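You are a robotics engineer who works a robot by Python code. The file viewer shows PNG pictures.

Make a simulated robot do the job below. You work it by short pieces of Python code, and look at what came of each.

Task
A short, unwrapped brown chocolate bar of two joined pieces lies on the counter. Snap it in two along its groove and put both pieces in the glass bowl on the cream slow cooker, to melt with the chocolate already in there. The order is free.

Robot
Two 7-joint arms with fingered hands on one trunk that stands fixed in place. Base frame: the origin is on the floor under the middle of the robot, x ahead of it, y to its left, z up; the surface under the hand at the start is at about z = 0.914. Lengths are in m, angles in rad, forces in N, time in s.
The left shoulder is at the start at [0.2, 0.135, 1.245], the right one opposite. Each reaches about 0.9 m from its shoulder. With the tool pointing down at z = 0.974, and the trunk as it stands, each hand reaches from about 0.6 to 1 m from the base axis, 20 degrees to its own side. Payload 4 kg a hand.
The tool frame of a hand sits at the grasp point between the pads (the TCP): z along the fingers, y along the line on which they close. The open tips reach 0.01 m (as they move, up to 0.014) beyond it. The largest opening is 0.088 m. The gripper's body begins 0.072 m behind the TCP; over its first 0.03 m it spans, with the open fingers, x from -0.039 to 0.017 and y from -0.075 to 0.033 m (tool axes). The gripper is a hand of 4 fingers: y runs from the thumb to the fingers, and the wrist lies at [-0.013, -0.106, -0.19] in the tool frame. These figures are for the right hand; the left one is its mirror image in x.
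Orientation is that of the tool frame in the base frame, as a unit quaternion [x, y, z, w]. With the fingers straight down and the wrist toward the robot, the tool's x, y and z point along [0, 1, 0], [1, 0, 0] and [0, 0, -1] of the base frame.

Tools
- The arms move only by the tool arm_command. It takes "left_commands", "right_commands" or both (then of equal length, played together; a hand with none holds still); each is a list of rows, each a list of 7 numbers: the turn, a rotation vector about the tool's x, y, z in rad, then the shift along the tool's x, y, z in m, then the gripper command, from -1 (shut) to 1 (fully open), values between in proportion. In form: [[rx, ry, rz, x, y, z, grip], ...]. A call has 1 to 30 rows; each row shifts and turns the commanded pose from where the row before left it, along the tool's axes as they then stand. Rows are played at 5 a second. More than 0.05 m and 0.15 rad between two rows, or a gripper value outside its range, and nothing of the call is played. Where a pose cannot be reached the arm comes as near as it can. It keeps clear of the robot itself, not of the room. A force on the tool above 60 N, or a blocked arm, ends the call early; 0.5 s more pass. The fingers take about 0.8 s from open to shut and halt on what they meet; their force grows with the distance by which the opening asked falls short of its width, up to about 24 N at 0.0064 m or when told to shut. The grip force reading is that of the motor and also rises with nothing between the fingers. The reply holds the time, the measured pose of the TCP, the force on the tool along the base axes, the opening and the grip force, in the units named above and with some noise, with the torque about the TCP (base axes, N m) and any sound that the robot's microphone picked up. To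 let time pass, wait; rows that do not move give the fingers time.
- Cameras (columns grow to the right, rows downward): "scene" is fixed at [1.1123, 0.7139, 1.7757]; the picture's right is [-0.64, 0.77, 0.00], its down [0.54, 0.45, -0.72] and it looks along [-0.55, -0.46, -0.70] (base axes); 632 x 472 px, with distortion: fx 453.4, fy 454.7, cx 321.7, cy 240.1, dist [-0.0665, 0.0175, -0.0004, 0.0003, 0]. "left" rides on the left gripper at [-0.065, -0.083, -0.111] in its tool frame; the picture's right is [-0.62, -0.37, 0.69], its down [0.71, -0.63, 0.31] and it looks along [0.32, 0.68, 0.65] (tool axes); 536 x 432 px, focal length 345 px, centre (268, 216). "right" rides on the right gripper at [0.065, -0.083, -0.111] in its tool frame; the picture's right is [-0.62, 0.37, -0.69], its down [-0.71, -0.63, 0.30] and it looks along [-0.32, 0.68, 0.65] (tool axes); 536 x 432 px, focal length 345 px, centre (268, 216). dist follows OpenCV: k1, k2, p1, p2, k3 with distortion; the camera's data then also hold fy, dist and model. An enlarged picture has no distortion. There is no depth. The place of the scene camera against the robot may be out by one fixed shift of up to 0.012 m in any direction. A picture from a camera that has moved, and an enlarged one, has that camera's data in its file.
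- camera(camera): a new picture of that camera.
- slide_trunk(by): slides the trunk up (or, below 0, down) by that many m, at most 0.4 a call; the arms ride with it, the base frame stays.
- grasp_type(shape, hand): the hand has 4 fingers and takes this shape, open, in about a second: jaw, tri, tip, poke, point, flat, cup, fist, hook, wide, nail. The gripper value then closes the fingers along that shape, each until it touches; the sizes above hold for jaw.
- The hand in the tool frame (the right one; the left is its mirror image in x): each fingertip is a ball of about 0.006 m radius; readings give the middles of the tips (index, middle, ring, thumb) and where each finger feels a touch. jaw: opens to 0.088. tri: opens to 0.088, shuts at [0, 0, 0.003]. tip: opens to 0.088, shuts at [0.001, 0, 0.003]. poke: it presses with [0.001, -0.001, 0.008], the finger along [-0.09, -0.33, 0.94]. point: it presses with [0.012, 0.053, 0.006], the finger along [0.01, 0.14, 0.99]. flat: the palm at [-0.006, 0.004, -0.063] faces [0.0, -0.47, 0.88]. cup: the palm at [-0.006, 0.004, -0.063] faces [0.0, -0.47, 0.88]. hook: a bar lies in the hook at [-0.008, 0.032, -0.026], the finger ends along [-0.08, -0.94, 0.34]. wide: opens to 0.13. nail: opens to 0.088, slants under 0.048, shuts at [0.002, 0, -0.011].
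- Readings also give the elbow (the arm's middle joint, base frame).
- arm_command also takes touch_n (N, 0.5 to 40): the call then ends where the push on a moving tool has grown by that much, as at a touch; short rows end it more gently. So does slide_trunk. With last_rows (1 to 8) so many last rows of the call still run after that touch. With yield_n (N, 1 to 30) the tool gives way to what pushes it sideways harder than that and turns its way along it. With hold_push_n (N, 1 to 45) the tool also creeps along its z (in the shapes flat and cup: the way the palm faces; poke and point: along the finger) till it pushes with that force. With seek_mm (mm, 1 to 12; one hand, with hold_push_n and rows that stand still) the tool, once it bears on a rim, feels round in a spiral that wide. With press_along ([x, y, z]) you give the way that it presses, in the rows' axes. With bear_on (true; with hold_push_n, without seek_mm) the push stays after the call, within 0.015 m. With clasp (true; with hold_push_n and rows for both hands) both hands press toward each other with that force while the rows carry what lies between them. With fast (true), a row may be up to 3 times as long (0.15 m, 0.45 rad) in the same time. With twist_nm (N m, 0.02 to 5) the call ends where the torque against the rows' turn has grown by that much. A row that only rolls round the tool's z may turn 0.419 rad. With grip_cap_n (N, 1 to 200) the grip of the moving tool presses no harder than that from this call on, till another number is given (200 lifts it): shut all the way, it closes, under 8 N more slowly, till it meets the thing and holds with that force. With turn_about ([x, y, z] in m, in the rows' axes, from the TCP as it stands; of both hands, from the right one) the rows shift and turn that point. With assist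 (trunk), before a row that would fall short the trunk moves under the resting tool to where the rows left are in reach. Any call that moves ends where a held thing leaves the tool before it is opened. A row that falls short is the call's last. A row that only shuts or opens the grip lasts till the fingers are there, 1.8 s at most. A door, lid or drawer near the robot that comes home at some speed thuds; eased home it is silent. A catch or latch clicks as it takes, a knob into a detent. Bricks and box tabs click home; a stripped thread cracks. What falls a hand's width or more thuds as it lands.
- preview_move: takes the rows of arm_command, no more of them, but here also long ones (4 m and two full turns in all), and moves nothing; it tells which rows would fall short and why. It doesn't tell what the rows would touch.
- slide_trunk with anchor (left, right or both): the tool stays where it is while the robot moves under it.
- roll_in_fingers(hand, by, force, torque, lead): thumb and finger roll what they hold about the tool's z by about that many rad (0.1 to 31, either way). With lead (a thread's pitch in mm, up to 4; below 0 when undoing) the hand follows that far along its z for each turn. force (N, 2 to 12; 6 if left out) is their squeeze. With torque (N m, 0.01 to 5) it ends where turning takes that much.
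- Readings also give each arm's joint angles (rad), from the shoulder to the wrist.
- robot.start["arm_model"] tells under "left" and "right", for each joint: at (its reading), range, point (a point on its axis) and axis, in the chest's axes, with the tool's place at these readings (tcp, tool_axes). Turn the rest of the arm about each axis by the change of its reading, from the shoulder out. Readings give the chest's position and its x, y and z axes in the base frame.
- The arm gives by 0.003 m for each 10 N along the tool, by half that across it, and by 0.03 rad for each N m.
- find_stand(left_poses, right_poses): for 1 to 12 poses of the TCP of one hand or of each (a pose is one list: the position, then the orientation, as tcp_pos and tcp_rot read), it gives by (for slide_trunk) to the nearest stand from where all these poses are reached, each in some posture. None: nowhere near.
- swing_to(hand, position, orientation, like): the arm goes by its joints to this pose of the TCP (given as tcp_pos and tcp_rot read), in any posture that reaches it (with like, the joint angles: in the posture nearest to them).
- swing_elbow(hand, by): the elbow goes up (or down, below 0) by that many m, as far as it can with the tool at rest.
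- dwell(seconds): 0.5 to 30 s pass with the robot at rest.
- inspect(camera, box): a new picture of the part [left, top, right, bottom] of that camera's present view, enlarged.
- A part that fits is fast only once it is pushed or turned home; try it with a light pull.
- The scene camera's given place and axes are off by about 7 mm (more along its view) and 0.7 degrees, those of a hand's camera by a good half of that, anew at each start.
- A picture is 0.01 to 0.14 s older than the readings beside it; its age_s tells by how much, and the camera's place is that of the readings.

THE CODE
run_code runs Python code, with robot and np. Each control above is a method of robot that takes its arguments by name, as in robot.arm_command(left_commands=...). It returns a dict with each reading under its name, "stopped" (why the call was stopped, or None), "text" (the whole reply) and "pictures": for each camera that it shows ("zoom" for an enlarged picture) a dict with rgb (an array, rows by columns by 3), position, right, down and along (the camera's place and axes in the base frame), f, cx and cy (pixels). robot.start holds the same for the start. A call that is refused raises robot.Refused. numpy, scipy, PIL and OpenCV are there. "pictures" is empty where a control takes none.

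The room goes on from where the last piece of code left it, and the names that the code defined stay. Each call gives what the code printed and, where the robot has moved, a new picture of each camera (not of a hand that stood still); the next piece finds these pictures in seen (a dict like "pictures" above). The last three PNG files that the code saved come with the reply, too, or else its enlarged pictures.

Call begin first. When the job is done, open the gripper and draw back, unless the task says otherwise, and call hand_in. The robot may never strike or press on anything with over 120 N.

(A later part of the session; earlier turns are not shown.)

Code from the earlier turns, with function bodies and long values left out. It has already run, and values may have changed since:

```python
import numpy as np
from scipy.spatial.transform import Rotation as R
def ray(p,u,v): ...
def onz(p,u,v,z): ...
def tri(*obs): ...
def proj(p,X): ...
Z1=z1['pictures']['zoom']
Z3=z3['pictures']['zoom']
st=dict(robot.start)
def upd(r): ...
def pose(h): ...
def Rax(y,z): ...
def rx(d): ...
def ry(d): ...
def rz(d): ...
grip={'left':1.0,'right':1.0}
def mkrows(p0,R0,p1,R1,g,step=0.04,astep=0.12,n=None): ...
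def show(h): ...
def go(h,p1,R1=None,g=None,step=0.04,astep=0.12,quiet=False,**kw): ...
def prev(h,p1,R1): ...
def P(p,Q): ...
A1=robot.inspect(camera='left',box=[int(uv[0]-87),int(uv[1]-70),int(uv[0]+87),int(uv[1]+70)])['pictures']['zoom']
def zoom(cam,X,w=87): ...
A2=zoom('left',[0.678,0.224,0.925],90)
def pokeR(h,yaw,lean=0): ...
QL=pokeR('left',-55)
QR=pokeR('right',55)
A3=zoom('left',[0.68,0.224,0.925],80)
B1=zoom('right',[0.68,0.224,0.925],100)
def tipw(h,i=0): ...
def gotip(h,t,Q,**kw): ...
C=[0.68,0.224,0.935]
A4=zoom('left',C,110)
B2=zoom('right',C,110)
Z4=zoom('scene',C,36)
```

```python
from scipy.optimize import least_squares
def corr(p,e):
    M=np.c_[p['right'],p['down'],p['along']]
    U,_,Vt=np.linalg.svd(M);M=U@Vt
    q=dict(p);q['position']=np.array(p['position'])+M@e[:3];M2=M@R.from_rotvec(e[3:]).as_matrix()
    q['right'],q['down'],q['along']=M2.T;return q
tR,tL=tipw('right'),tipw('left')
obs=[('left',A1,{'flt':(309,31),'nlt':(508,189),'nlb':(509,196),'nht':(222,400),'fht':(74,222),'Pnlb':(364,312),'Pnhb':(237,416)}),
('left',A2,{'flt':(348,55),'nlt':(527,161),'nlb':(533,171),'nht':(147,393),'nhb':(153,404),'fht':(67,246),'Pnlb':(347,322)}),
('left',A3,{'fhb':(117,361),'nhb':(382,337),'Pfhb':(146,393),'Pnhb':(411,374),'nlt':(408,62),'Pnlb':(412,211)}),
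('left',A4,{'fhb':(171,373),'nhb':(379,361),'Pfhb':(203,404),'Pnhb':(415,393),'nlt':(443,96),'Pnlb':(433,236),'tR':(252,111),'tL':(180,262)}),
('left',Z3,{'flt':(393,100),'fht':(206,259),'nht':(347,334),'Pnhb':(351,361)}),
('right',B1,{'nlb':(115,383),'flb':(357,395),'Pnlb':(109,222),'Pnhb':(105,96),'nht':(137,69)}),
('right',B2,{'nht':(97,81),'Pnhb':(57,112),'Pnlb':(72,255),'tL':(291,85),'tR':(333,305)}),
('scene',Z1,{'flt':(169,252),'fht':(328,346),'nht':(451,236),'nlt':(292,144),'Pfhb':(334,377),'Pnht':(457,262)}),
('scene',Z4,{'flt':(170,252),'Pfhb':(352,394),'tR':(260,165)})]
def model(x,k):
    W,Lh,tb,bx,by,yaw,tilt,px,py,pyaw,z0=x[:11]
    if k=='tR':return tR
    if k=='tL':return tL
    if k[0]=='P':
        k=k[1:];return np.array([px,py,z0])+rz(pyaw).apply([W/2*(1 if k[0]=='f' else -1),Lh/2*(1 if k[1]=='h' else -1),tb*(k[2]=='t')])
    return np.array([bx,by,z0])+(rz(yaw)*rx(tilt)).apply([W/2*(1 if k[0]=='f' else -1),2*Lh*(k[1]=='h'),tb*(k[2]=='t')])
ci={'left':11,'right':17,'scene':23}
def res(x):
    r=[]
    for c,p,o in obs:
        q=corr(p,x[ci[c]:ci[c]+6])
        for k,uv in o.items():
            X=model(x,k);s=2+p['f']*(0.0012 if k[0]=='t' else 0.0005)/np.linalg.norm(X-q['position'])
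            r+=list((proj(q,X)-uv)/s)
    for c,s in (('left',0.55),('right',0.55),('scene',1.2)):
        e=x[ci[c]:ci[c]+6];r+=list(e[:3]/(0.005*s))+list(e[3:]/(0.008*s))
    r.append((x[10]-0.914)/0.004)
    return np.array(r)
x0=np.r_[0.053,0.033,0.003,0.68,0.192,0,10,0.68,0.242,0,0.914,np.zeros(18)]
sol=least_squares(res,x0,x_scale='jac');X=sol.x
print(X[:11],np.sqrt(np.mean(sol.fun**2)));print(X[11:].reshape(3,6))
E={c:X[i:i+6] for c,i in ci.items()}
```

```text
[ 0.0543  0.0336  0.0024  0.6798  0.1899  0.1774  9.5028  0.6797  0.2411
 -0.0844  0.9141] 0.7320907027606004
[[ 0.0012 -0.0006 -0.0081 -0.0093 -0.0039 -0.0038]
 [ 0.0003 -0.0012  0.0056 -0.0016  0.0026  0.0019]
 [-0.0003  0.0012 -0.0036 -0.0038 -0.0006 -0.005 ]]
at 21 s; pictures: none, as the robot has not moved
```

```python
gotip('right',[0.680,0.1985,0.935],QR,step=0.004)
r=gotip('right',[0.680,0.1985,0.922],QR,step=0.0015,touch_n=2.5);print(tipw('right'))
r=upd(robot.arm_command(right_commands=[[0,0,0,0,0,0,1.0]]*6,hold_push_n=12,bear_on=True));print(r['text']);print(tipw('right'))
gotip('left',[0.680,0.248,0.944],QL,step=0.004)
r=gotip('left',[0.680,0.248,0.932],QL,step=0.0015,touch_n=2);print(tipw('left'))
show('right')
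A5=zoom('left',C,110);B3=zoom('right',C,110)
```

```text
right p [0.6825 0.1959 0.9364] y [0.556 0.764 0.328] z [ 0.114  0.321 -0.94 ] F [0.1, -0.3, 0.7] T [0.01, -0.04, 0.0] open 0.0 gf 0.1 elbow [0.5509, -0.2249, 1.2465] q [0.339, 1.508, 1.045, 1.82, 0.201, -0.386, -1.496]
STOP stopped in row 8 (right hand): the force on the tool changed by as much as was asked; the commanded pose now lies on the row's line, as far along as the tool got
right p [0.683  0.1979 0.9311] y [0.555 0.765 0.328] z [ 0.112  0.322 -0.94 ] F [-0.9, -0.4, 2.0] T [0.01, 0.01, 0.0] open 0.0 gf 0.1 elbow [0.5548, -0.2234, 1.2377] q [0.335, 1.525, 1.042, 1.813, 0.185, -0.389, -1.494]
[0.6835 0.2012 0.9294]
time_s: 25.6
left_tcp_pos: [0.6806, 0.2487, 0.954]
left_tcp_rot: [0.939, 0.297, 0.006, 0.171]
left_force: [0.4, 0.2, -0.9]
left_mean force: [0.02, -0.13, -0.04]
left_ft_torque: [0.02, 0.01, 0.02]
left_opening: 0.0
left_gripper_force: 0.0
left_shape: poke
left_fingertips: [[-0.0017, 0.0004, 0.0015], [0.0068, -0.0026, -0.0392], [0.0211, -0.0051, -0.0461], [-0.0052, -0.0028, -0.0348]]
left_joint angles: [-1.881, -1.461, -2.101, 1.695, -0.211, 0.546, -1.55]
left_elbow: [0.3376, 0.4685, 1.2579]
right_tcp_pos: [0.6833, 0.1974, 0.9287]
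right_tcp_rot: [0.296, 0.939, 0.177, 0.006]
right_force: [3.2, 2.5, 9.0]
right_mean force: [0.2, 0.61, 10.28]
right_still pressing with: 12
right_ft_torque: [0.11, -0.02, 0.02]
right_opening: 0.0
right_gripper_force: 0.1
right_shape: poke
right_fingertips: [[0.0013, 0.0011, 0.0029], [-0.007, -0.0026, -0.0396], [-0.0215, -0.0059, -0.0468], [0.0053, -0.002, -0.0357]]
right_touch: [[0.004, 0.0041, 0.0077], -, -, -]
right_joint angles: [0.337, 1.536, 1.045, 1.808, 0.173, -0.389, -1.492]
right_elbow: [0.5506, -0.2229, 1.2349]
right joints allow a turn about the tool's z of: [5.934, -3.142]
trunk travel left (down, up): [-0.694, 0.076]
chest position: [0.2024, 0.0002, 1.2384]
chest axes: [[1.0, 0.0, -0.0015], [0.0, 1.0, -0.0004], [0.0015, 0.0004, 1.0]]
[0.6832 0.1999 0.9265]
left p [0.6818 0.2516 0.9443] y [ 0.554 -0.764  0.33 ] z [ 0.114 -0.323 -0.939] F [-0.3, 0.4, 0.7] T [0.01, 0.03, 0.01] open 0.0 gf 0.0 elbow [0.3434, 0.4672, 1.256] q [-1.894, -1.447, -2.128, 1.684, -0.14, 0.55, -1.613]
STOP stopped in row 8 (left hand): the force on the tool changed by as much as was asked; the commanded pose now lies on the row's line, as far along as the tool got
left p [0.6804 0.2485 0.9372] y [ 0.554 -0.764  0.332] z [ 0.115 -0.325 -0.939] F [-0.6, 1.1, 2.8] T [0.0, 0.0, -0.02] open 0.0 gf 0.1 elbow [0.3454, 0.468, 1.2514] q [-1.895, -1.464, -2.133, 1.684, -0.148, 0.539, -1.62]
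[0.6802 0.2454 0.9344]
right p [0.6833 0.1979 0.9297] y [0.551 0.763 0.338] z [ 0.118  0.33  -0.937] F [-0.8, 0.6, 12.5] T [0.11, 0.0, -0.02] open 0.0 gf 0.1 elbow [0.5506, -0.2229, 1.2349] q [0.337, 1.515, 1.049, 1.819, 0.185, -0.387, -1.487]
at 29 s; pictures: scene, right, left, 077_zoom.png, 079_zoom.png
```

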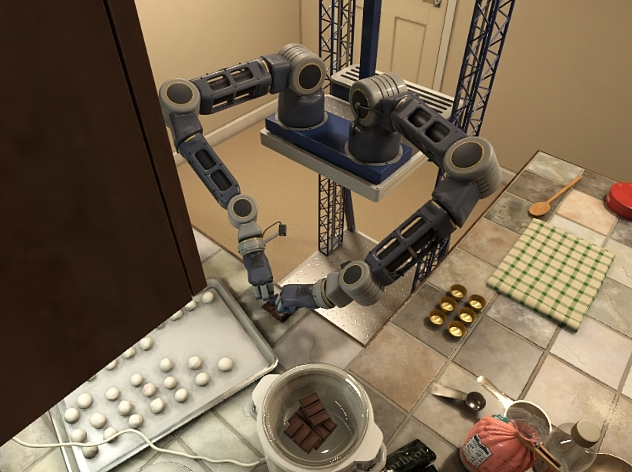

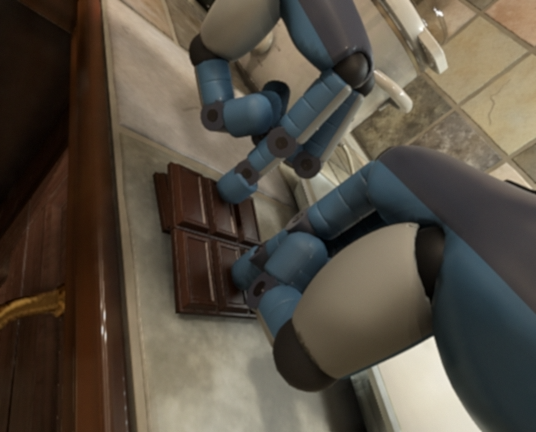

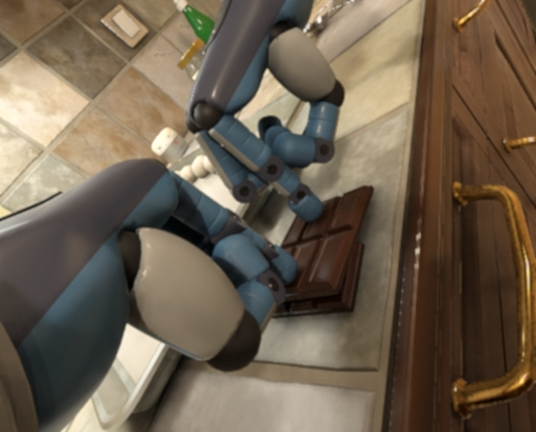

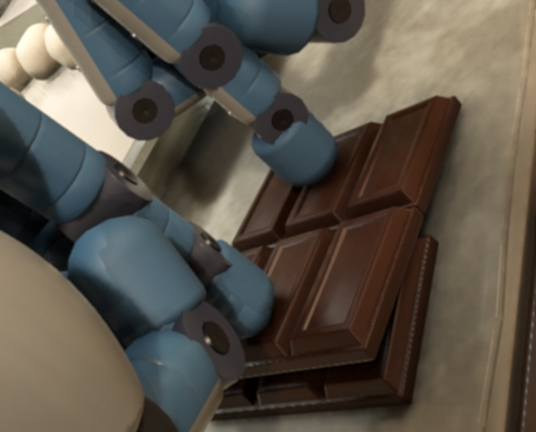

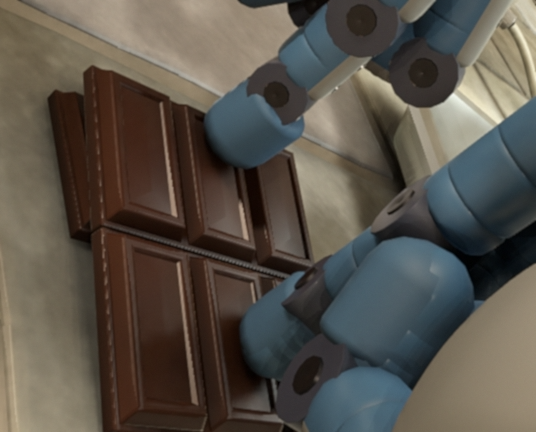

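```python
def wrow(h,d,g=None,rv=(0,0,0)):
    p,Q=pose(h);return [*map(float,Q.inv().apply(rv)),*map(float,Q.inv().apply(d)),grip[h] if g is None else g]
def snd(r): return [l for l in r['text'].split('\n') if any(w in l.lower() for w in ('sound','heard','crack','snap','click','thud','micro'))]
for i in range(6):
    r=upd(robot.arm_command(left_commands=[wrow('left',[0,0,-0.001]),wrow('left',[0,0,0]),wrow('left',[0,0,0])]))
    print(i,tipw('left'),r.get('left_mean force'),tipw('right'),r.get('right_mean force'),r['stopped'],snd(r))
    if snd(r) or r['left_mean force'][2]>15: break
A5=zoom('left',C,110);B3=zoom('right',C,110)
```

```text
0 [0.6804 0.2447 0.9351] [0.19, 0.31, 2.45] [0.6819 0.1998 0.9271] [-0.04, 0.76, 13.02] None []
1 [0.6747 0.2489 0.9377] [1.63, -2.29, 5.88] [0.6821 0.1999 0.9277] [0.93, 1.39, 11.4] None []
2 [0.6752 0.253  0.9355] [1.86, -2.2, 8.18] [0.6815 0.1993 0.9276] [0.99, 0.58, 12.99] None []
3 [0.6742 0.2536 0.9347] [-0.15, -1.69, 7.43] [0.6805 0.2005 0.9281] [-2.03, -0.83, 12.02] None []
4 [0.6737 0.2525 0.9331] [-0.66, -0.5, 8.01] [0.6808 0.2018 0.9287] [-3.87, -2.46, 13.64] None []
5 [0.673  0.254  0.9316] [-0.19, 0.02, 8.41] [0.6819 0.2014 0.9301] [-3.83, -2.8, 12.89] None []
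at 35 s; pictures: scene, 088_zoom.png, 090_zoom.png
```

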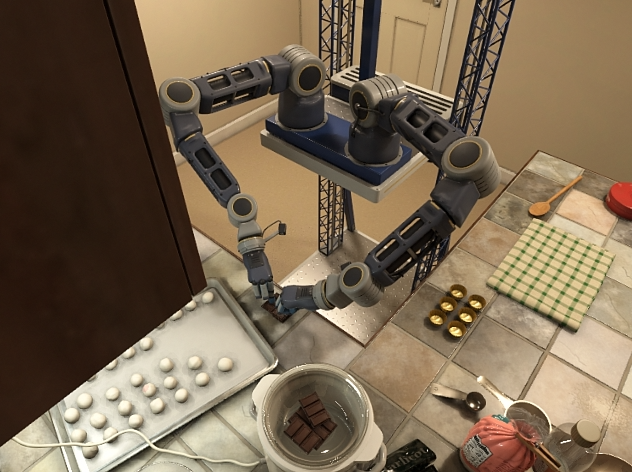

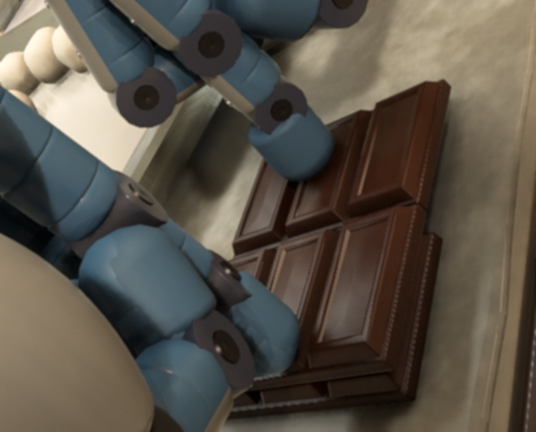

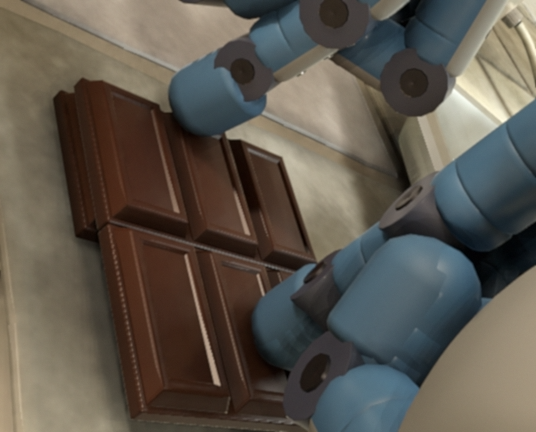

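```python
print(r['text'])
a=corr(A5,E['left']);b=corr(B3,E['right'])
print('nh',tri((a,389,371),(b,76,84)))
print('groove',tri((a,427,207),(b,99,231)))
print('nl',tri((a,450,85),(b,131,418)))
print('Pnh',tri((a,414,399),(b,54,95)),'Pnl',tri((a,442,238),(b,77,236)))
A6=zoom('left',[0.655,0.224,0.922],60);B4=zoom('right',[0.655,0.224,0.922],85)
```

```text
time_s: 35.3
left_tcp_pos: [0.6804, 0.2493, 0.9331]
left_tcp_rot: [0.939, 0.296, 0.006, 0.175]
left_force: [0.0, -0.7, 8.3]
left_mean force: [-0.19, 0.02, 8.41]
left_ft_torque: [0.0, 0.08, -0.01]
left_opening: 0.0
left_gripper_force: 0.1
left_shape: poke
left_fingertips: [[-0.0033, -0.0082, -0.001], [0.0068, -0.0026, -0.0392], [0.0211, -0.0051, -0.0461], [-0.0052, -0.0028, -0.0348]]
left_touch: [[0.0001, -0.0074, 0.0055], -, -, -]
left_joint angles: [-1.906, -1.447, -2.152, 1.679, -0.096, 0.541, -1.656]
left_elbow: [0.3508, 0.4657, 1.2512]
right_tcp_pos: [0.6807, 0.1977, 0.9316]
right_tcp_rot: [0.296, 0.939, 0.175, 0.006]
right_force: [-3.5, -2.2, 13.1]
right_mean force: [-3.83, -2.8, 12.89]
right_still pressing with: 12
right_ft_torque: [0.08, 0.01, 0.02]
right_opening: 0.0
right_gripper_force: 0.0
right_shape: poke
right_fingertips: [[0.0009, 0.003, 0.0027], [-0.007, -0.0026, -0.0396], [-0.0215, -0.0059, -0.0468], [0.005, -0.0013, -0.0349]]
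right_touch: [[0.0028, 0.0052, 0.0095], -, -, -]
right_joint angles: [0.339, 1.496, 1.049, 1.827, 0.197, -0.384, -1.482]
right_elbow: [0.5529, -0.2263, 1.2328]
left joints allow a turn about the tool's z of: [0.873, -2.618]
trunk travel left (down, up): [-0.682, 0.088]
chest position: [0.2014, 0.0008, 1.227]
chest axes: [[1.0, 0.0, -0.001], [0.0, 1.0, -0.0002], [0.001, 0.0002, 1.0]]
nh (array([0.6515, 0.2567, 0.9221]), [0.001, 0.001])
groove (array([0.6513, 0.2222, 0.9213]), [0.0013, 0.0013])
nl (array([0.6524, 0.1889, 0.9202]), [0.0012, 0.0012])
Pnh (array([0.6509, 0.2587, 0.9159]), [0.0012, 0.0012]) Pnl (array([0.6517, 0.2253, 0.9153]), [0.0012, 0.0012])
at 35 s; pictures: 093_zoom.png, 095_zoom.png
```

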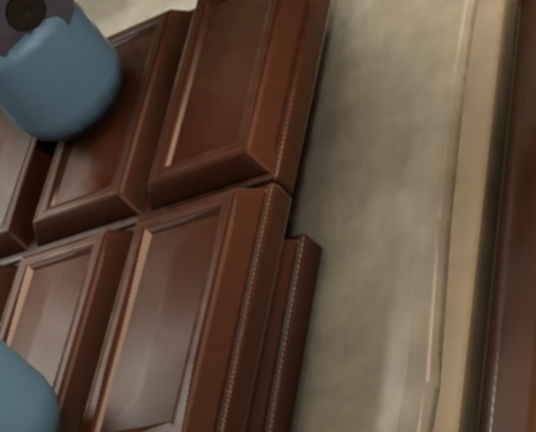

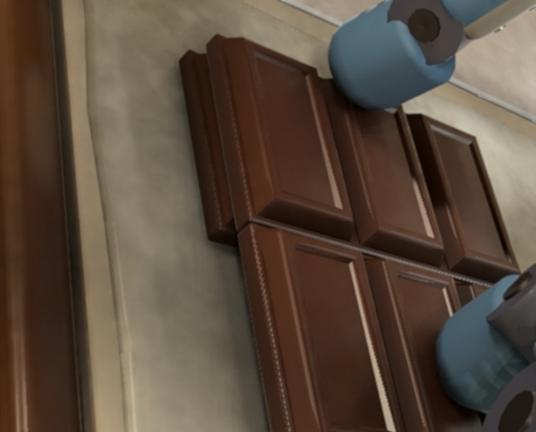

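```python
r=upd(robot.arm_command(left_commands=[wrow('left',[0,0,0.001])]*13));show('left');show('right')
for i in range(5):
    r=upd(robot.dwell(seconds=0.6));print(st['left_fingertips'][0],st['right_fingertips'][0],tipw('left'),tipw('right'),r.get('right_mean force'),st['chest position'])
A6=zoom('left',C,110);B4=zoom('right',C,110)
```

```text
left p [0.68   0.249  0.9435] y [ 0.555 -0.762  0.333] z [ 0.117 -0.324 -0.939] F [0.6, 0.5, 0.4] T [-0.01, 0.02, 0.0] open 0.0 gf 0.0 elbow [0.3477, 0.4623, 1.2584] q [-1.901, -1.428, -2.142, 1.693, -0.094, 0.543, -1.644]
right p [0.6816 0.1971 0.9288] y [0.554 0.763 0.334] z [ 0.115  0.327 -0.938] F [-2.0, -3.2, 12.8] T [0.11, -0.02, 0.0] open 0.0 gf 0.0 elbow [0.551, -0.2264, 1.2315] q [0.34, 1.504, 1.049, 1.827, 0.188, -0.389, -1.482]
[-0.0028, -0.0001, 0.003] [0.0, 0.003, 0.0036] [0.6781 0.2461 0.941 ] [0.6838 0.2007 0.9264] [-1.87, -2.92, 12.93] [0.2017, 0.0009, 1.2269]
[-0.0028, -0.0001, 0.003] [0.0, 0.003, 0.0036] [0.6781 0.2462 0.9409] [0.6839 0.2008 0.9264] [-1.16, -2.53, 12.84] [0.2017, 0.0009, 1.2269]
[-0.0028, -0.0001, 0.003] [0.0, 0.003, 0.0036] [0.6781 0.2462 0.9409] [0.684  0.2009 0.9264] [-1.0, -2.24, 12.61] [0.2017, 0.0009, 1.2269]
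[-0.0028, -0.0001, 0.003] [0.0, 0.003, 0.0036] [0.6781 0.2462 0.9409] [0.684  0.2009 0.9264] [-0.49, -1.69, 12.7] [0.2017, 0.0009, 1.2269]
[-0.0028, -0.0001, 0.003] [0.0, 0.003, 0.0036] [0.6781 0.2462 0.9409] [0.684  0.2009 0.9264] [-0.62, -2.16, 12.76] [0.2017, 0.0009, 1.2269]
at 41 s; pictures: scene, right, left, 103_zoom.png, 105_zoom.png
```

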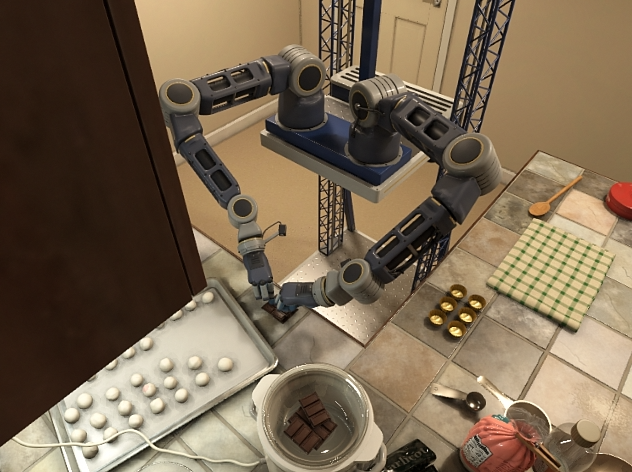

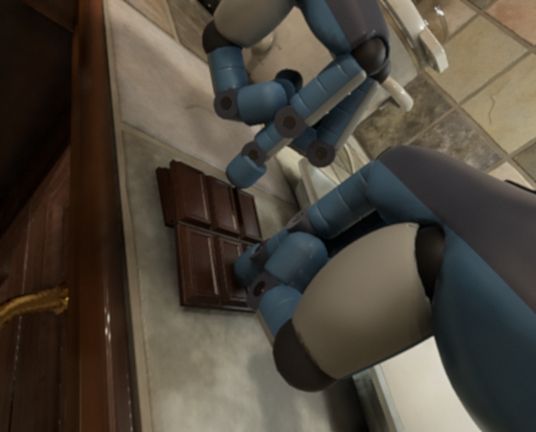

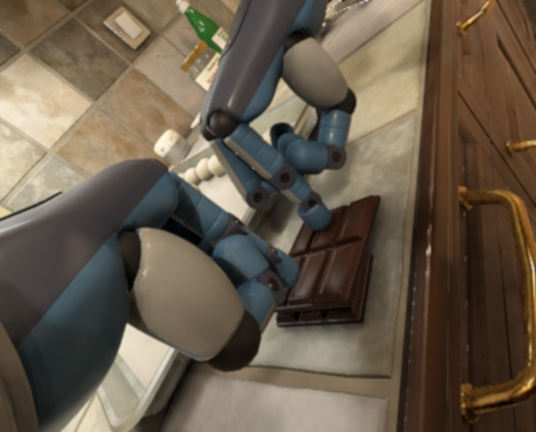

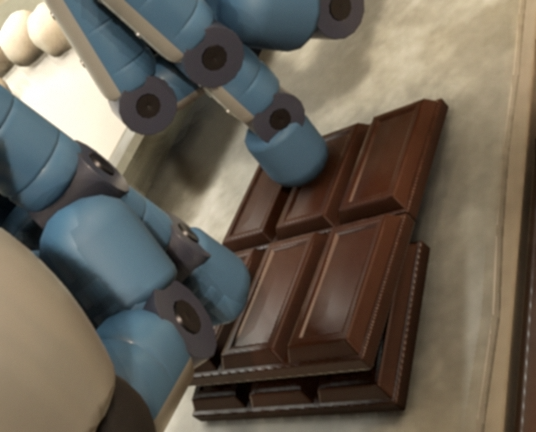

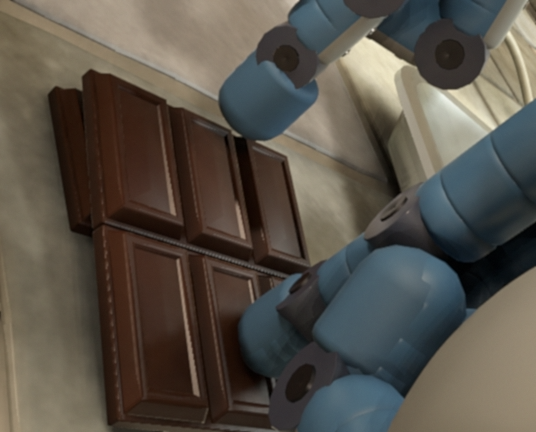

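```python
QL2=pokeR('left',-55,7)
prev('left',np.array([0.680,0.249,0.944])-QL2.apply(st['left_fingertips'][0]),QL2)
gotip('left',[0.679,0.249,0.944],QL2,step=0.003,astep=0.03)
r=upd(robot.arm_command(right_commands=[[0,0,0,0,0,0,1.0]]*8,hold_push_n=22,bear_on=True));print(tipw('right'),r.get('right_mean force'),st['right_fingertips'][0],snd(r))
print(tipw('left'))
r=gotip('left',[0.679,0.249,0.930],QL2,step=0.0015,touch_n=4);print(tipw('left'),st['left_fingertips'][0],snd(r))
A6=zoom('left',C,110);B4=zoom('right',C,110)
```

```text
every row is in reach
left fingertips at the last pose, as now bent (base frame): [[0.68, 0.251, 0.944], [0.68, 0.274, 0.979], [0.688, 0.287, 0.982], [0.67, 0.266, 0.976]]
left p [0.682  0.2511 0.9454] y [ 0.525 -0.727  0.442] z [ 0.179 -0.413 -0.893] F [-0.2, 0.7, 0.3] T [-0.01, 0.01, -0.01] open 0.0 gf 0.0 elbow [0.3363, 0.4694, 1.2459] q [-1.874, -1.438, -2.159, 1.681, 0.122, 0.599, -1.868]
[0.6824 0.2018 0.9269] [-1.87, -3.14, 21.28] [0.0025, 0.0025, 0.0034] []
[0.6803 0.2481 0.9427]
STOP stopped in row 9 (left hand): the force on the tool changed by as much as was asked; the commanded pose now lies on the row's line, as far along as the tool got
left p [0.681  0.2533 0.9361] y [ 0.525 -0.727  0.442] z [ 0.179 -0.413 -0.893] F [0.0, 0.7, 1.3] T [-0.01, 0.01, -0.01] open 0.0 gf 0.1 elbow [0.3395, 0.4711, 1.2344] q [-1.876, -1.463, -2.164, 1.662, 0.108, 0.604, -1.874]
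[0.6798 0.2512 0.9336] [-0.002, -0.0002, 0.0029] []
at 47 s; pictures: scene, left, 112_zoom.png, 114_zoom.png
```

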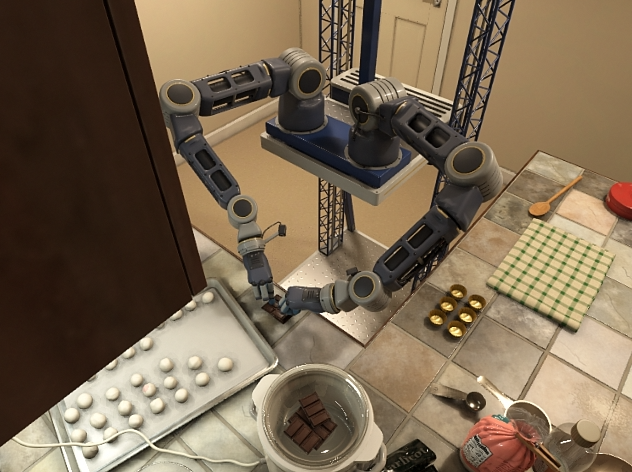

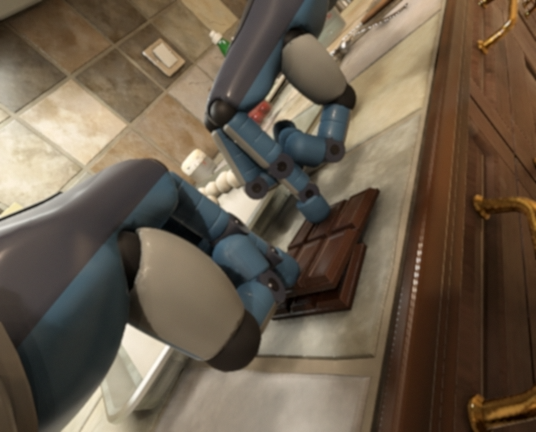

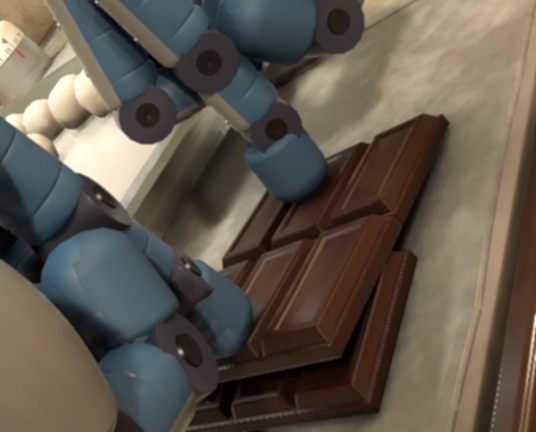

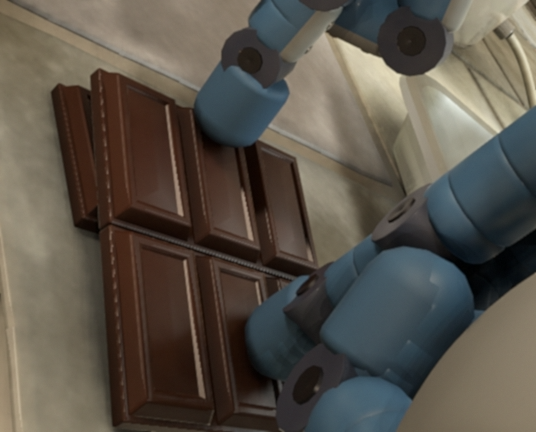

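```python
r=upd(robot.arm_command(left_commands=[wrow('left',[0,0,0.002]),wrow('left',[0,0,0.002]),wrow('left',[0.002,-0.004,0]),wrow('left',[0,0,0]),wrow('left',[0,0,-0.002]),wrow('left',[0,0,-0.002])]))
print(tipw('left'),st['left_force'])
def pushL(n,k=5):
    p,Q=pose('left')
    r=upd(robot.arm_command(left_commands=[[0,0,0,0,0,0,1.0]]*k,hold_push_n=n,press_along=[float(v) for v in Q.inv().apply([0,0,-1])],bear_on=True))
    print(n,'L',tipw('left'),st['left_force'],st['left_fingertips'][0],'R',tipw('right'),st['right_force'],r['stopped'],snd(r));return r
r=pushL(8);r=pushL(14)
A6=zoom('left',C,110);B4=zoom('right',C,110)
```

```text
[0.6811 0.2457 0.9336] [-0.3, 0.3, 0.2]
8 L [0.6804 0.2464 0.9322] [-1.6, 0.5, 6.7] [-0.0023, 0.0005, 0.0028] R [0.6829 0.2008 0.9275] [-1.4, -3.1, 22.4] None []
14 L [0.6809 0.2449 0.9326] [-3.0, 1.3, 14.1] [-0.0025, 0.0022, 0.0029] R [0.6829 0.2007 0.9275] [-1.6, -2.4, 21.3] None []
at 52 s; pictures: scene, left, 120_zoom.png, 122_zoom.png
```

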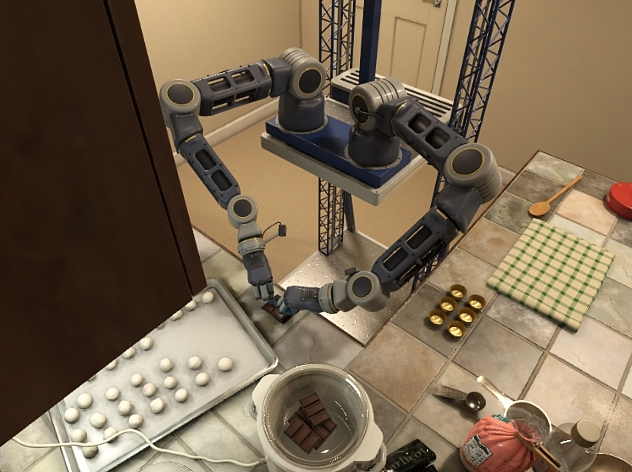

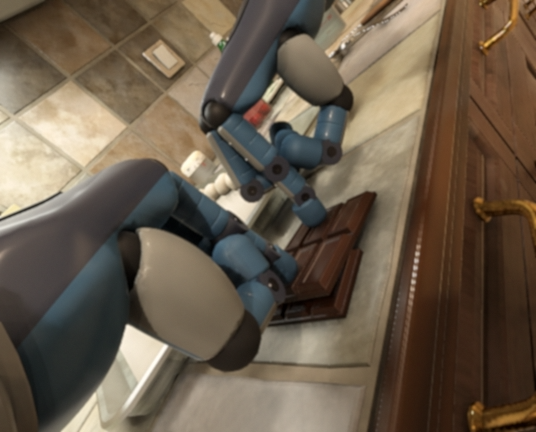

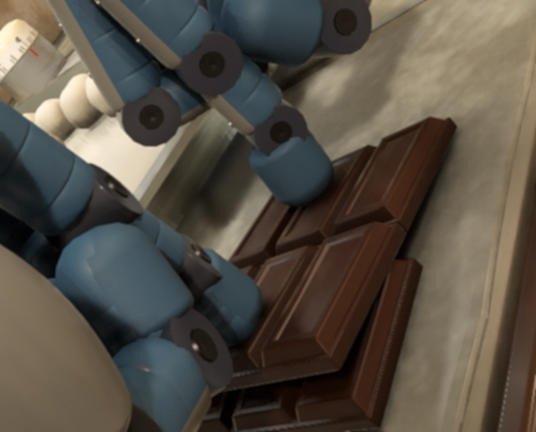

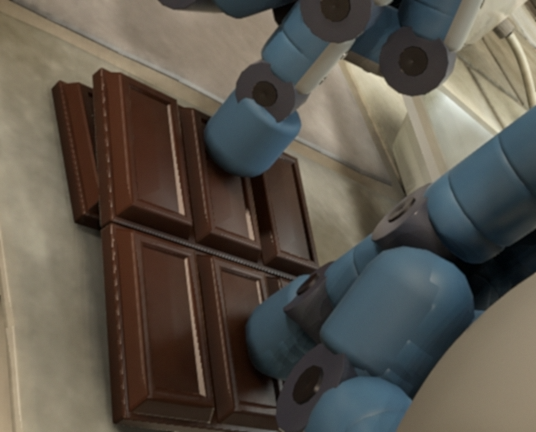

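```python
for n in (18,22):
    r=pushL(n)
    if snd(r) or tipw('left')[2]<0.9305 or r['stopped']: break
A6=zoom('left',C,110);B4=zoom('right',C,110)
```

```text
18 L [0.6822 0.2447 0.9323] [-2.2, -0.1, 17.4] [-0.0021, 0.0018, 0.0036] R [0.6829 0.2008 0.9275] [-0.8, -2.4, 21.1] None []
22 L [0.6825 0.2447 0.9325] [-2.5, 0.6, 23.2] [-0.0021, 0.0017, 0.0036] R [0.6833 0.199  0.9266] [-0.5, -4.4, 20.8] None []
at 55 s; pictures: scene, 127_zoom.png, 129_zoom.png
```

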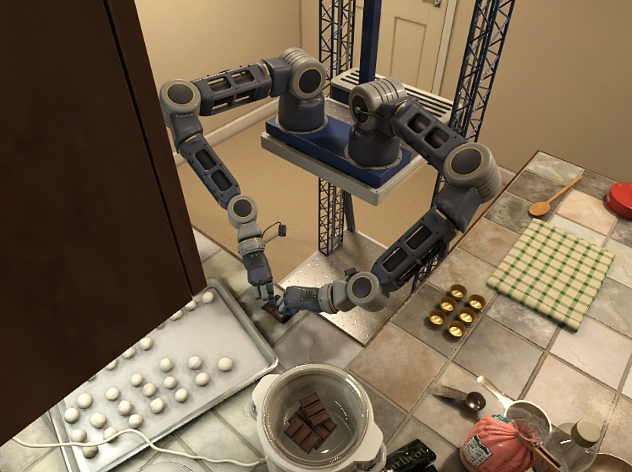

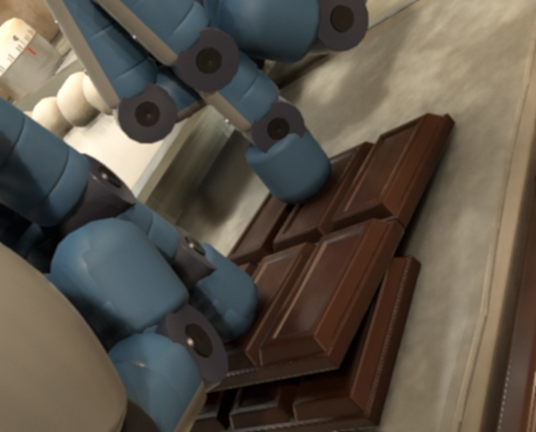

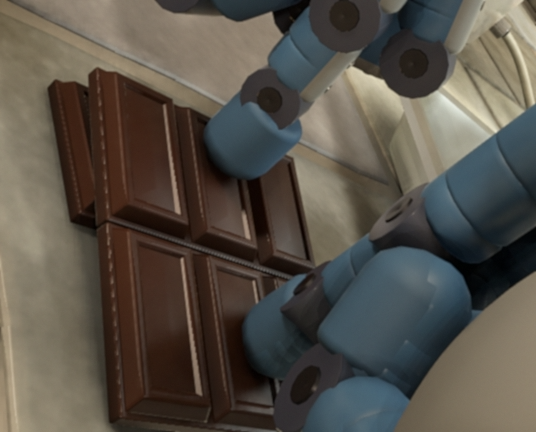

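```python
def pushR(n,k=5):
    p,Q=pose('right')
    r=upd(robot.arm_command(right_commands=[[0,0,0,0,0,0,1.0]]*k,hold_push_n=n,press_along=[float(v) for v in Q.inv().apply([0,0,-1])],bear_on=True))
    print('R',n,'L',tipw('left'),st['left_force'],'R',tipw('right'),st['right_force'],st['right_fingertips'][0],r['stopped'],snd(r));return r
r=pushR(29)
for n in (26,30,33):
    if snd(r) or tipw('left')[2]<0.9305 or r['stopped']: break
    r=pushL(n)
A6=zoom('left',C,110);B4=zoom('right',C,110)
```

```text
R 29 L [0.6809 0.2458 0.933 ] [-0.5, -2.3, 21.0] R [0.6847 0.1997 0.9265] [-2.3, -3.0, 27.7] [0.0009, 0.0039, 0.0024] None []
26 L [0.6819 0.2454 0.9313] [1.5, -1.2, 25.9] [-0.0024, -0.0006, 0.0023] R [0.6847 0.1998 0.9265] [-0.8, -2.6, 28.0] None []
30 L [0.6809 0.2456 0.9317] [-0.4, 0.3, 29.5] [-0.002, 0.0003, 0.0028] R [0.685  0.2    0.9266] [-1.1, -2.9, 28.8] None []
33 L [0.6805 0.2471 0.9326] [-2.3, 1.6, 33.8] [-0.0027, 0.0, 0.002] R [0.684  0.2002 0.9251] [-1.5, -3.3, 28.8] None []
at 60 s; pictures: scene, 136_zoom.png, 138_zoom.png
```

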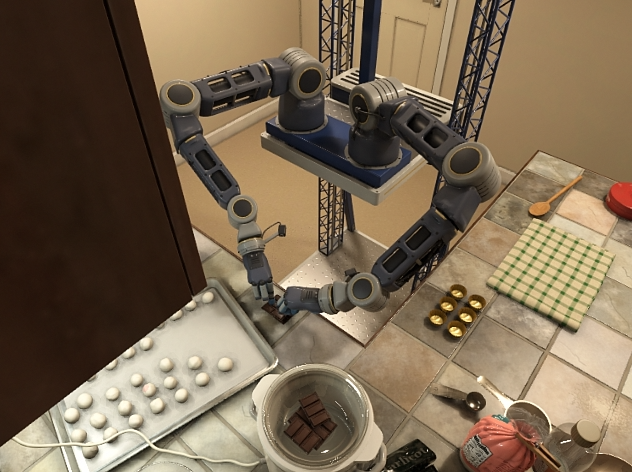

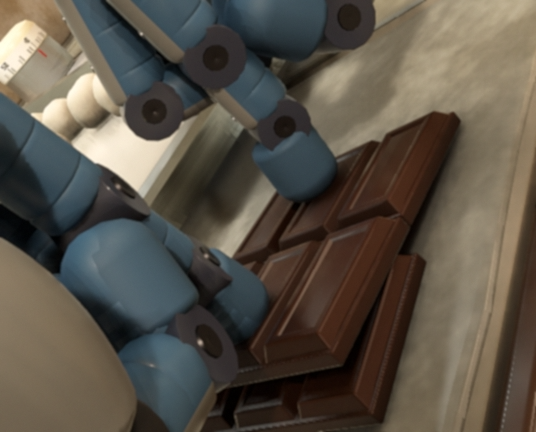

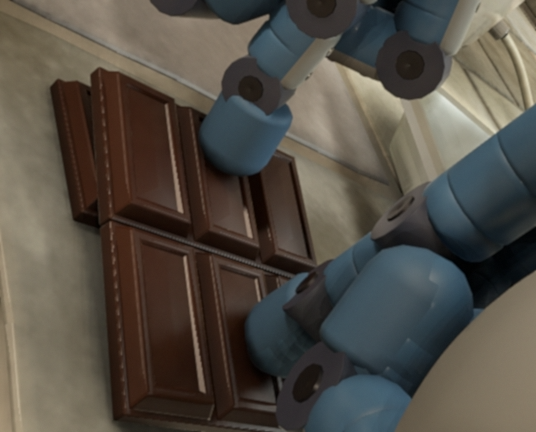

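```python
a=corr(A6,E['left']);b=corr(B4,E['right'])
print('nh_t',tri((a,346,357),(b,97,69)))
print('groove',tri((a,407,221),(b,103,221)))
print('nl',tri((a,458,116),(b,115,413)))
print('Pnh',tri((a,383,424),(b,51,84)),'Pnl',tri((a,425,260),(b,74,220)))
print(r['text'])
Z5=zoom('scene',C,30)
```

```text
nh_t (array([0.6537, 0.2579, 0.9265]), [0.0014, 0.0014])
groove (array([0.6538, 0.2252, 0.9213]), [0.0005, 0.0005])
nl (array([0.6537, 0.1921, 0.9163]), [0.0004, 0.0004])
Pnh (array([0.6527, 0.2636, 0.9154]), [0.0007, 0.0007]) Pnl (array([0.6533, 0.2299, 0.915 ]), [0.0004, 0.0004])
time_s: 59.9
left_tcp_pos: [0.6824, 0.2494, 0.9341]
left_tcp_rot: [0.928, 0.288, 0.029, 0.237]
left_force: [-2.3, 1.6, 33.8]
left_mean force: [-0.38, 0.16, 32.88]
left_still pressing with: 33
left_ft_torque: [-0.1, -0.1, 0.01]
left_opening: 0.0
left_gripper_force: 0.0
left_shape: poke
left_fingertips: [[-0.0027, 0.0, 0.002], [0.0068, -0.0026, -0.0392], [0.0211, -0.0051, -0.0461], [-0.0052, -0.0028, -0.0348]]
left_touch: [[0.0005, 0.0019, 0.0068], -, -, -]
left_joint angles: [-1.895, -1.461, -2.189, 1.656, 0.176, 0.607, -1.937]
left_elbow: [0.3439, 0.4674, 1.2359]
right_tcp_pos: [0.6833, 0.1953, 0.9274]
right_tcp_rot: [0.296, 0.938, 0.182, 0.008]
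right_force: [-1.5, -3.3, 28.8]
right_mean force: [-0.99, -2.75, 29.19]
right_still pressing with: 29
right_ft_torque: [0.3, -0.02, 0.01]
right_opening: 0.0
right_gripper_force: 0.0
right_shape: poke
right_fingertips: [[0.0019, 0.0033, 0.0039], [-0.007, -0.0026, -0.0396], [-0.0215, -0.0059, -0.0468], [0.005, -0.0013, -0.0349]]
right_touch: [[0.0039, 0.0067, 0.0094], -, -, -]
right_joint angles: [0.344, 1.494, 1.056, 1.831, 0.183, -0.386, -1.471]
right_elbow: [0.5505, -0.2261, 1.2254]
left joints allow a turn about the tool's z of: [0.873, -0.524]
trunk travel left (down, up): [-0.673, 0.097]
chest position: [0.2008, -0.0004, 1.2182]
chest axes: [[1.0, 0.0, -0.0001], [0.0, 1.0, 0.0001], [0.0001, -0.0001, 1.0]]
at 60 s; pictures: 141_zoom.png
```

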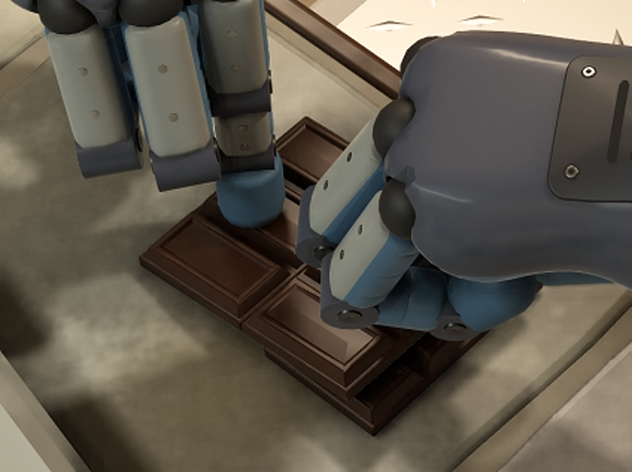

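```python
r=upd(robot.arm_command(left_commands=[wrow('left',[0,0,0.0015])]*10+[wrow('left',[0,0,0])]*2));print(tipw('left'),st['left_force'],st['left_fingertips'][0])
r=gotip('left',[0.681,0.2515,tipw('left')[2]],QL2,step=0.002);print(tipw('left'))
r=gotip('left',[0.681,0.2515,0.930],QL2,step=0.001,touch_n=3);print(tipw('left'))
r=pushL(8)
A6=zoom('left',C,110);B4=zoom('right',C,110)
```

```text
[0.682  0.2445 0.9336] [-0.1, 1.2, 2.7] [-0.0019, 0.0018, 0.0027]
left p [0.6826 0.2522 0.9337] y [ 0.525 -0.723  0.449] z [ 0.182 -0.42  -0.889] F [-0.4, -3.8, 3.2] T [-0.02, -0.03, 0.01] open 0.0 gf 0.0 elbow [0.3457, 0.4664, 1.2413] q [-1.897, -1.461, -2.206, 1.646, 0.187, 0.613, -1.95]
[0.6861 0.2448 0.9334]
STOP stopped in row 5 (left hand): the force on the tool changed by as much as was asked; the commanded pose now lies on the row's line, as far along as the tool got
left p [0.6816 0.2532 0.935 ] y [ 0.528 -0.722  0.448] z [ 0.184 -0.417 -0.89 ] F [1.1, -3.0, 4.3] T [-0.04, 0.0, -0.01] open 0.0 gf 0.0 elbow [0.3457, 0.4664, 1.2413] q [-1.897, -1.459, -2.204, 1.646, 0.187, 0.613, -1.946]
[0.6814 0.2496 0.9334]
8 L [0.6809 0.25   0.9327] [0.2, -1.8, 7.9] [-0.002, 0.0018, 0.0029] R [0.6844 0.1993 0.9257] [-2.8, -3.9, 31.4] None []
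at 67 s; pictures: scene, left, 147_zoom.png, 149_zoom.png
```

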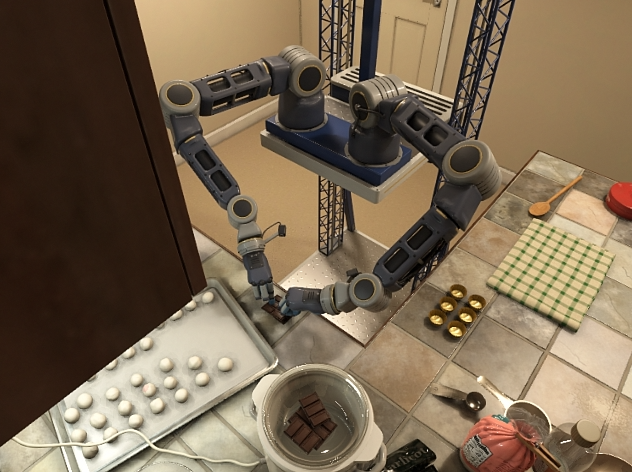

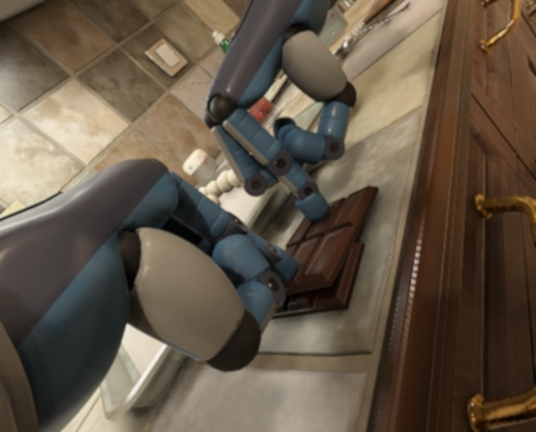

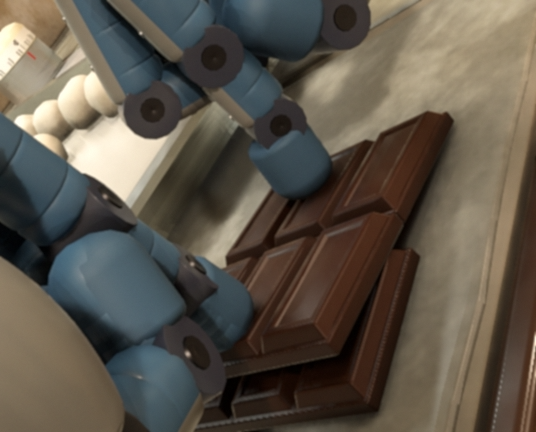

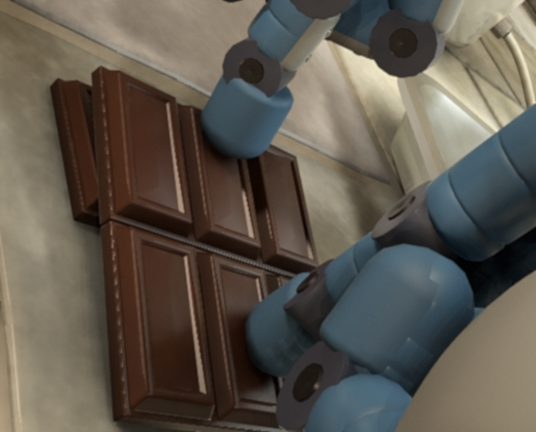

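```python
for n in (16,24,29,33,37):
    r=pushL(n,4)
    if snd(r) or tipw('left')[2]<0.9298 or r['stopped'] or tipw('left')[1]>0.2535: break
A6=zoom('left',C,110);B4=zoom('right',C,110)
```

```text
16 L [0.683  0.2497 0.9323] [-3.5, -0.5, 18.1] [-0.0006, 0.0029, 0.0034] R [0.6843 0.1992 0.9257] [-0.9, -2.1, 29.6] None []
24 L [0.6841 0.2486 0.9324] [-4.1, -0.5, 23.8] [-0.0007, 0.0041, 0.0036] R [0.6843 0.1992 0.9257] [-2.4, -2.8, 29.2] None []
29 L [0.6834 0.2482 0.9314] [-3.9, -0.8, 28.3] [-0.0014, 0.0038, 0.0046] R [0.6843 0.1991 0.9257] [-1.4, -3.4, 29.4] None []
33 L [0.6813 0.2511 0.9302] [-4.3, 0.0, 31.2] [-0.0018, 0.0027, 0.0027] R [0.6834 0.2012 0.9292] [-0.6, -1.7, 30.8] None []
37 L [0.6825 0.251  0.9299] [-4.4, 1.2, 36.8] [-0.0018, 0.0027, 0.0027] R [0.6842 0.2027 0.9305] [-0.5, -1.5, 29.9] None []
at 73 s; pictures: scene, right, left, 157_zoom.png, 159_zoom.png
```

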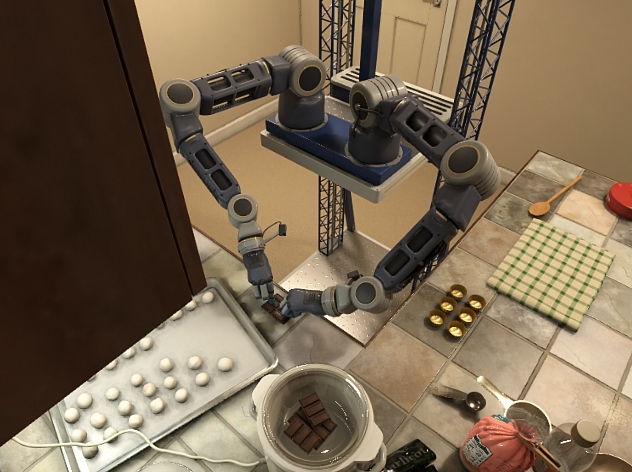

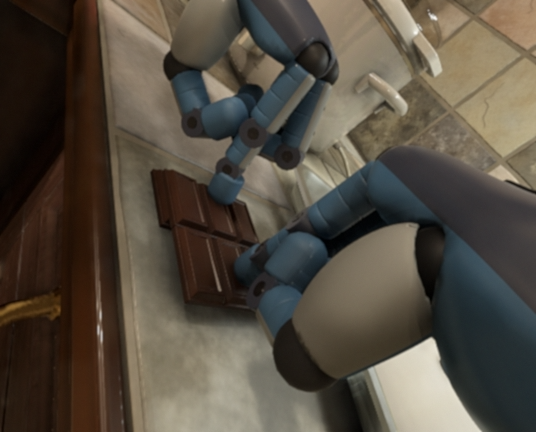

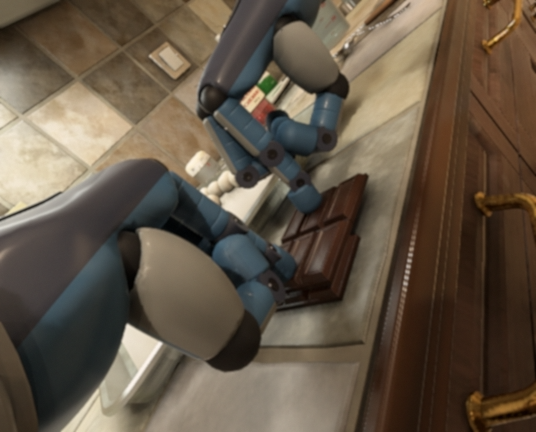

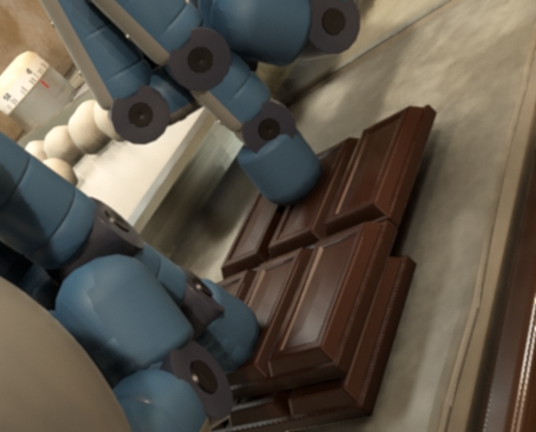

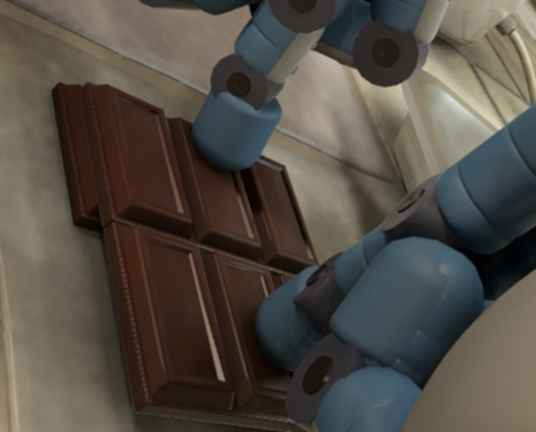

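```python
A7=zoom('left',[0.654,0.226,0.921],88);B5=zoom('right',[0.654,0.226,0.921],98);Z5=zoom('scene',[0.69,0.226,0.921],26)
print(r['text'])
```

```text
time_s: 73.2
left_tcp_pos: [0.6821, 0.2551, 0.9309]
left_tcp_rot: [0.926, 0.289, 0.03, 0.242]
left_force: [-4.4, 1.2, 36.8]
left_mean force: [-3.05, 1.3, 35.03]
left_still pressing with: 37
left_ft_torque: [-0.2, -0.16, -0.01]
left_opening: 0.0
left_gripper_force: 0.1
left_shape: poke
left_fingertips: [[-0.0018, 0.0027, 0.0027], [0.0068, -0.0026, -0.0392], [0.0211, -0.0051, -0.0461], [-0.0052, -0.0028, -0.0348]]
left_touch: [[0.0005, 0.0046, 0.0089], -, -, -]
left_joint angles: [-1.911, -1.461, -2.232, 1.627, 0.251, 0.634, -2.014]
left_elbow: [0.3483, 0.4648, 1.243]
right_tcp_pos: [0.6832, 0.1987, 0.9318]
right_tcp_rot: [0.296, 0.938, 0.183, 0.01]
right_force: [-0.5, -1.5, 29.9]
right_mean force: [-0.3, -1.83, 30.39]
right_still pressing with: 29
right_ft_torque: [0.21, -0.1, -0.01]
right_opening: 0.0
right_gripper_force: 0.1
right_shape: poke
right_fingertips: [[0.0013, 0.0031, 0.0027], [-0.007, -0.0026, -0.0396], [-0.0215, -0.0059, -0.0468], [0.005, -0.0013, -0.0349]]
right_touch: [[0.0012, 0.006, 0.0081], -, -, -]
right_joint angles: [0.34, 1.504, 1.054, 1.824, 0.175, -0.387, -1.473]
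right_elbow: [0.5518, -0.228, 1.2304]
left joints allow a turn about the tool's z of: [0.698, -0.524]
trunk travel left (down, up): [-0.68, 0.09]
chest position: [0.1997, -0.0005, 1.2237]
chest axes: [[1.0, 0.0, 0.0001], [0.0, 1.0, 0.0001], [-0.0001, -0.0001, 1.0]]
at 73 s; pictures: 162_zoom.png, 164_zoom.png, 166_zoom.png
```

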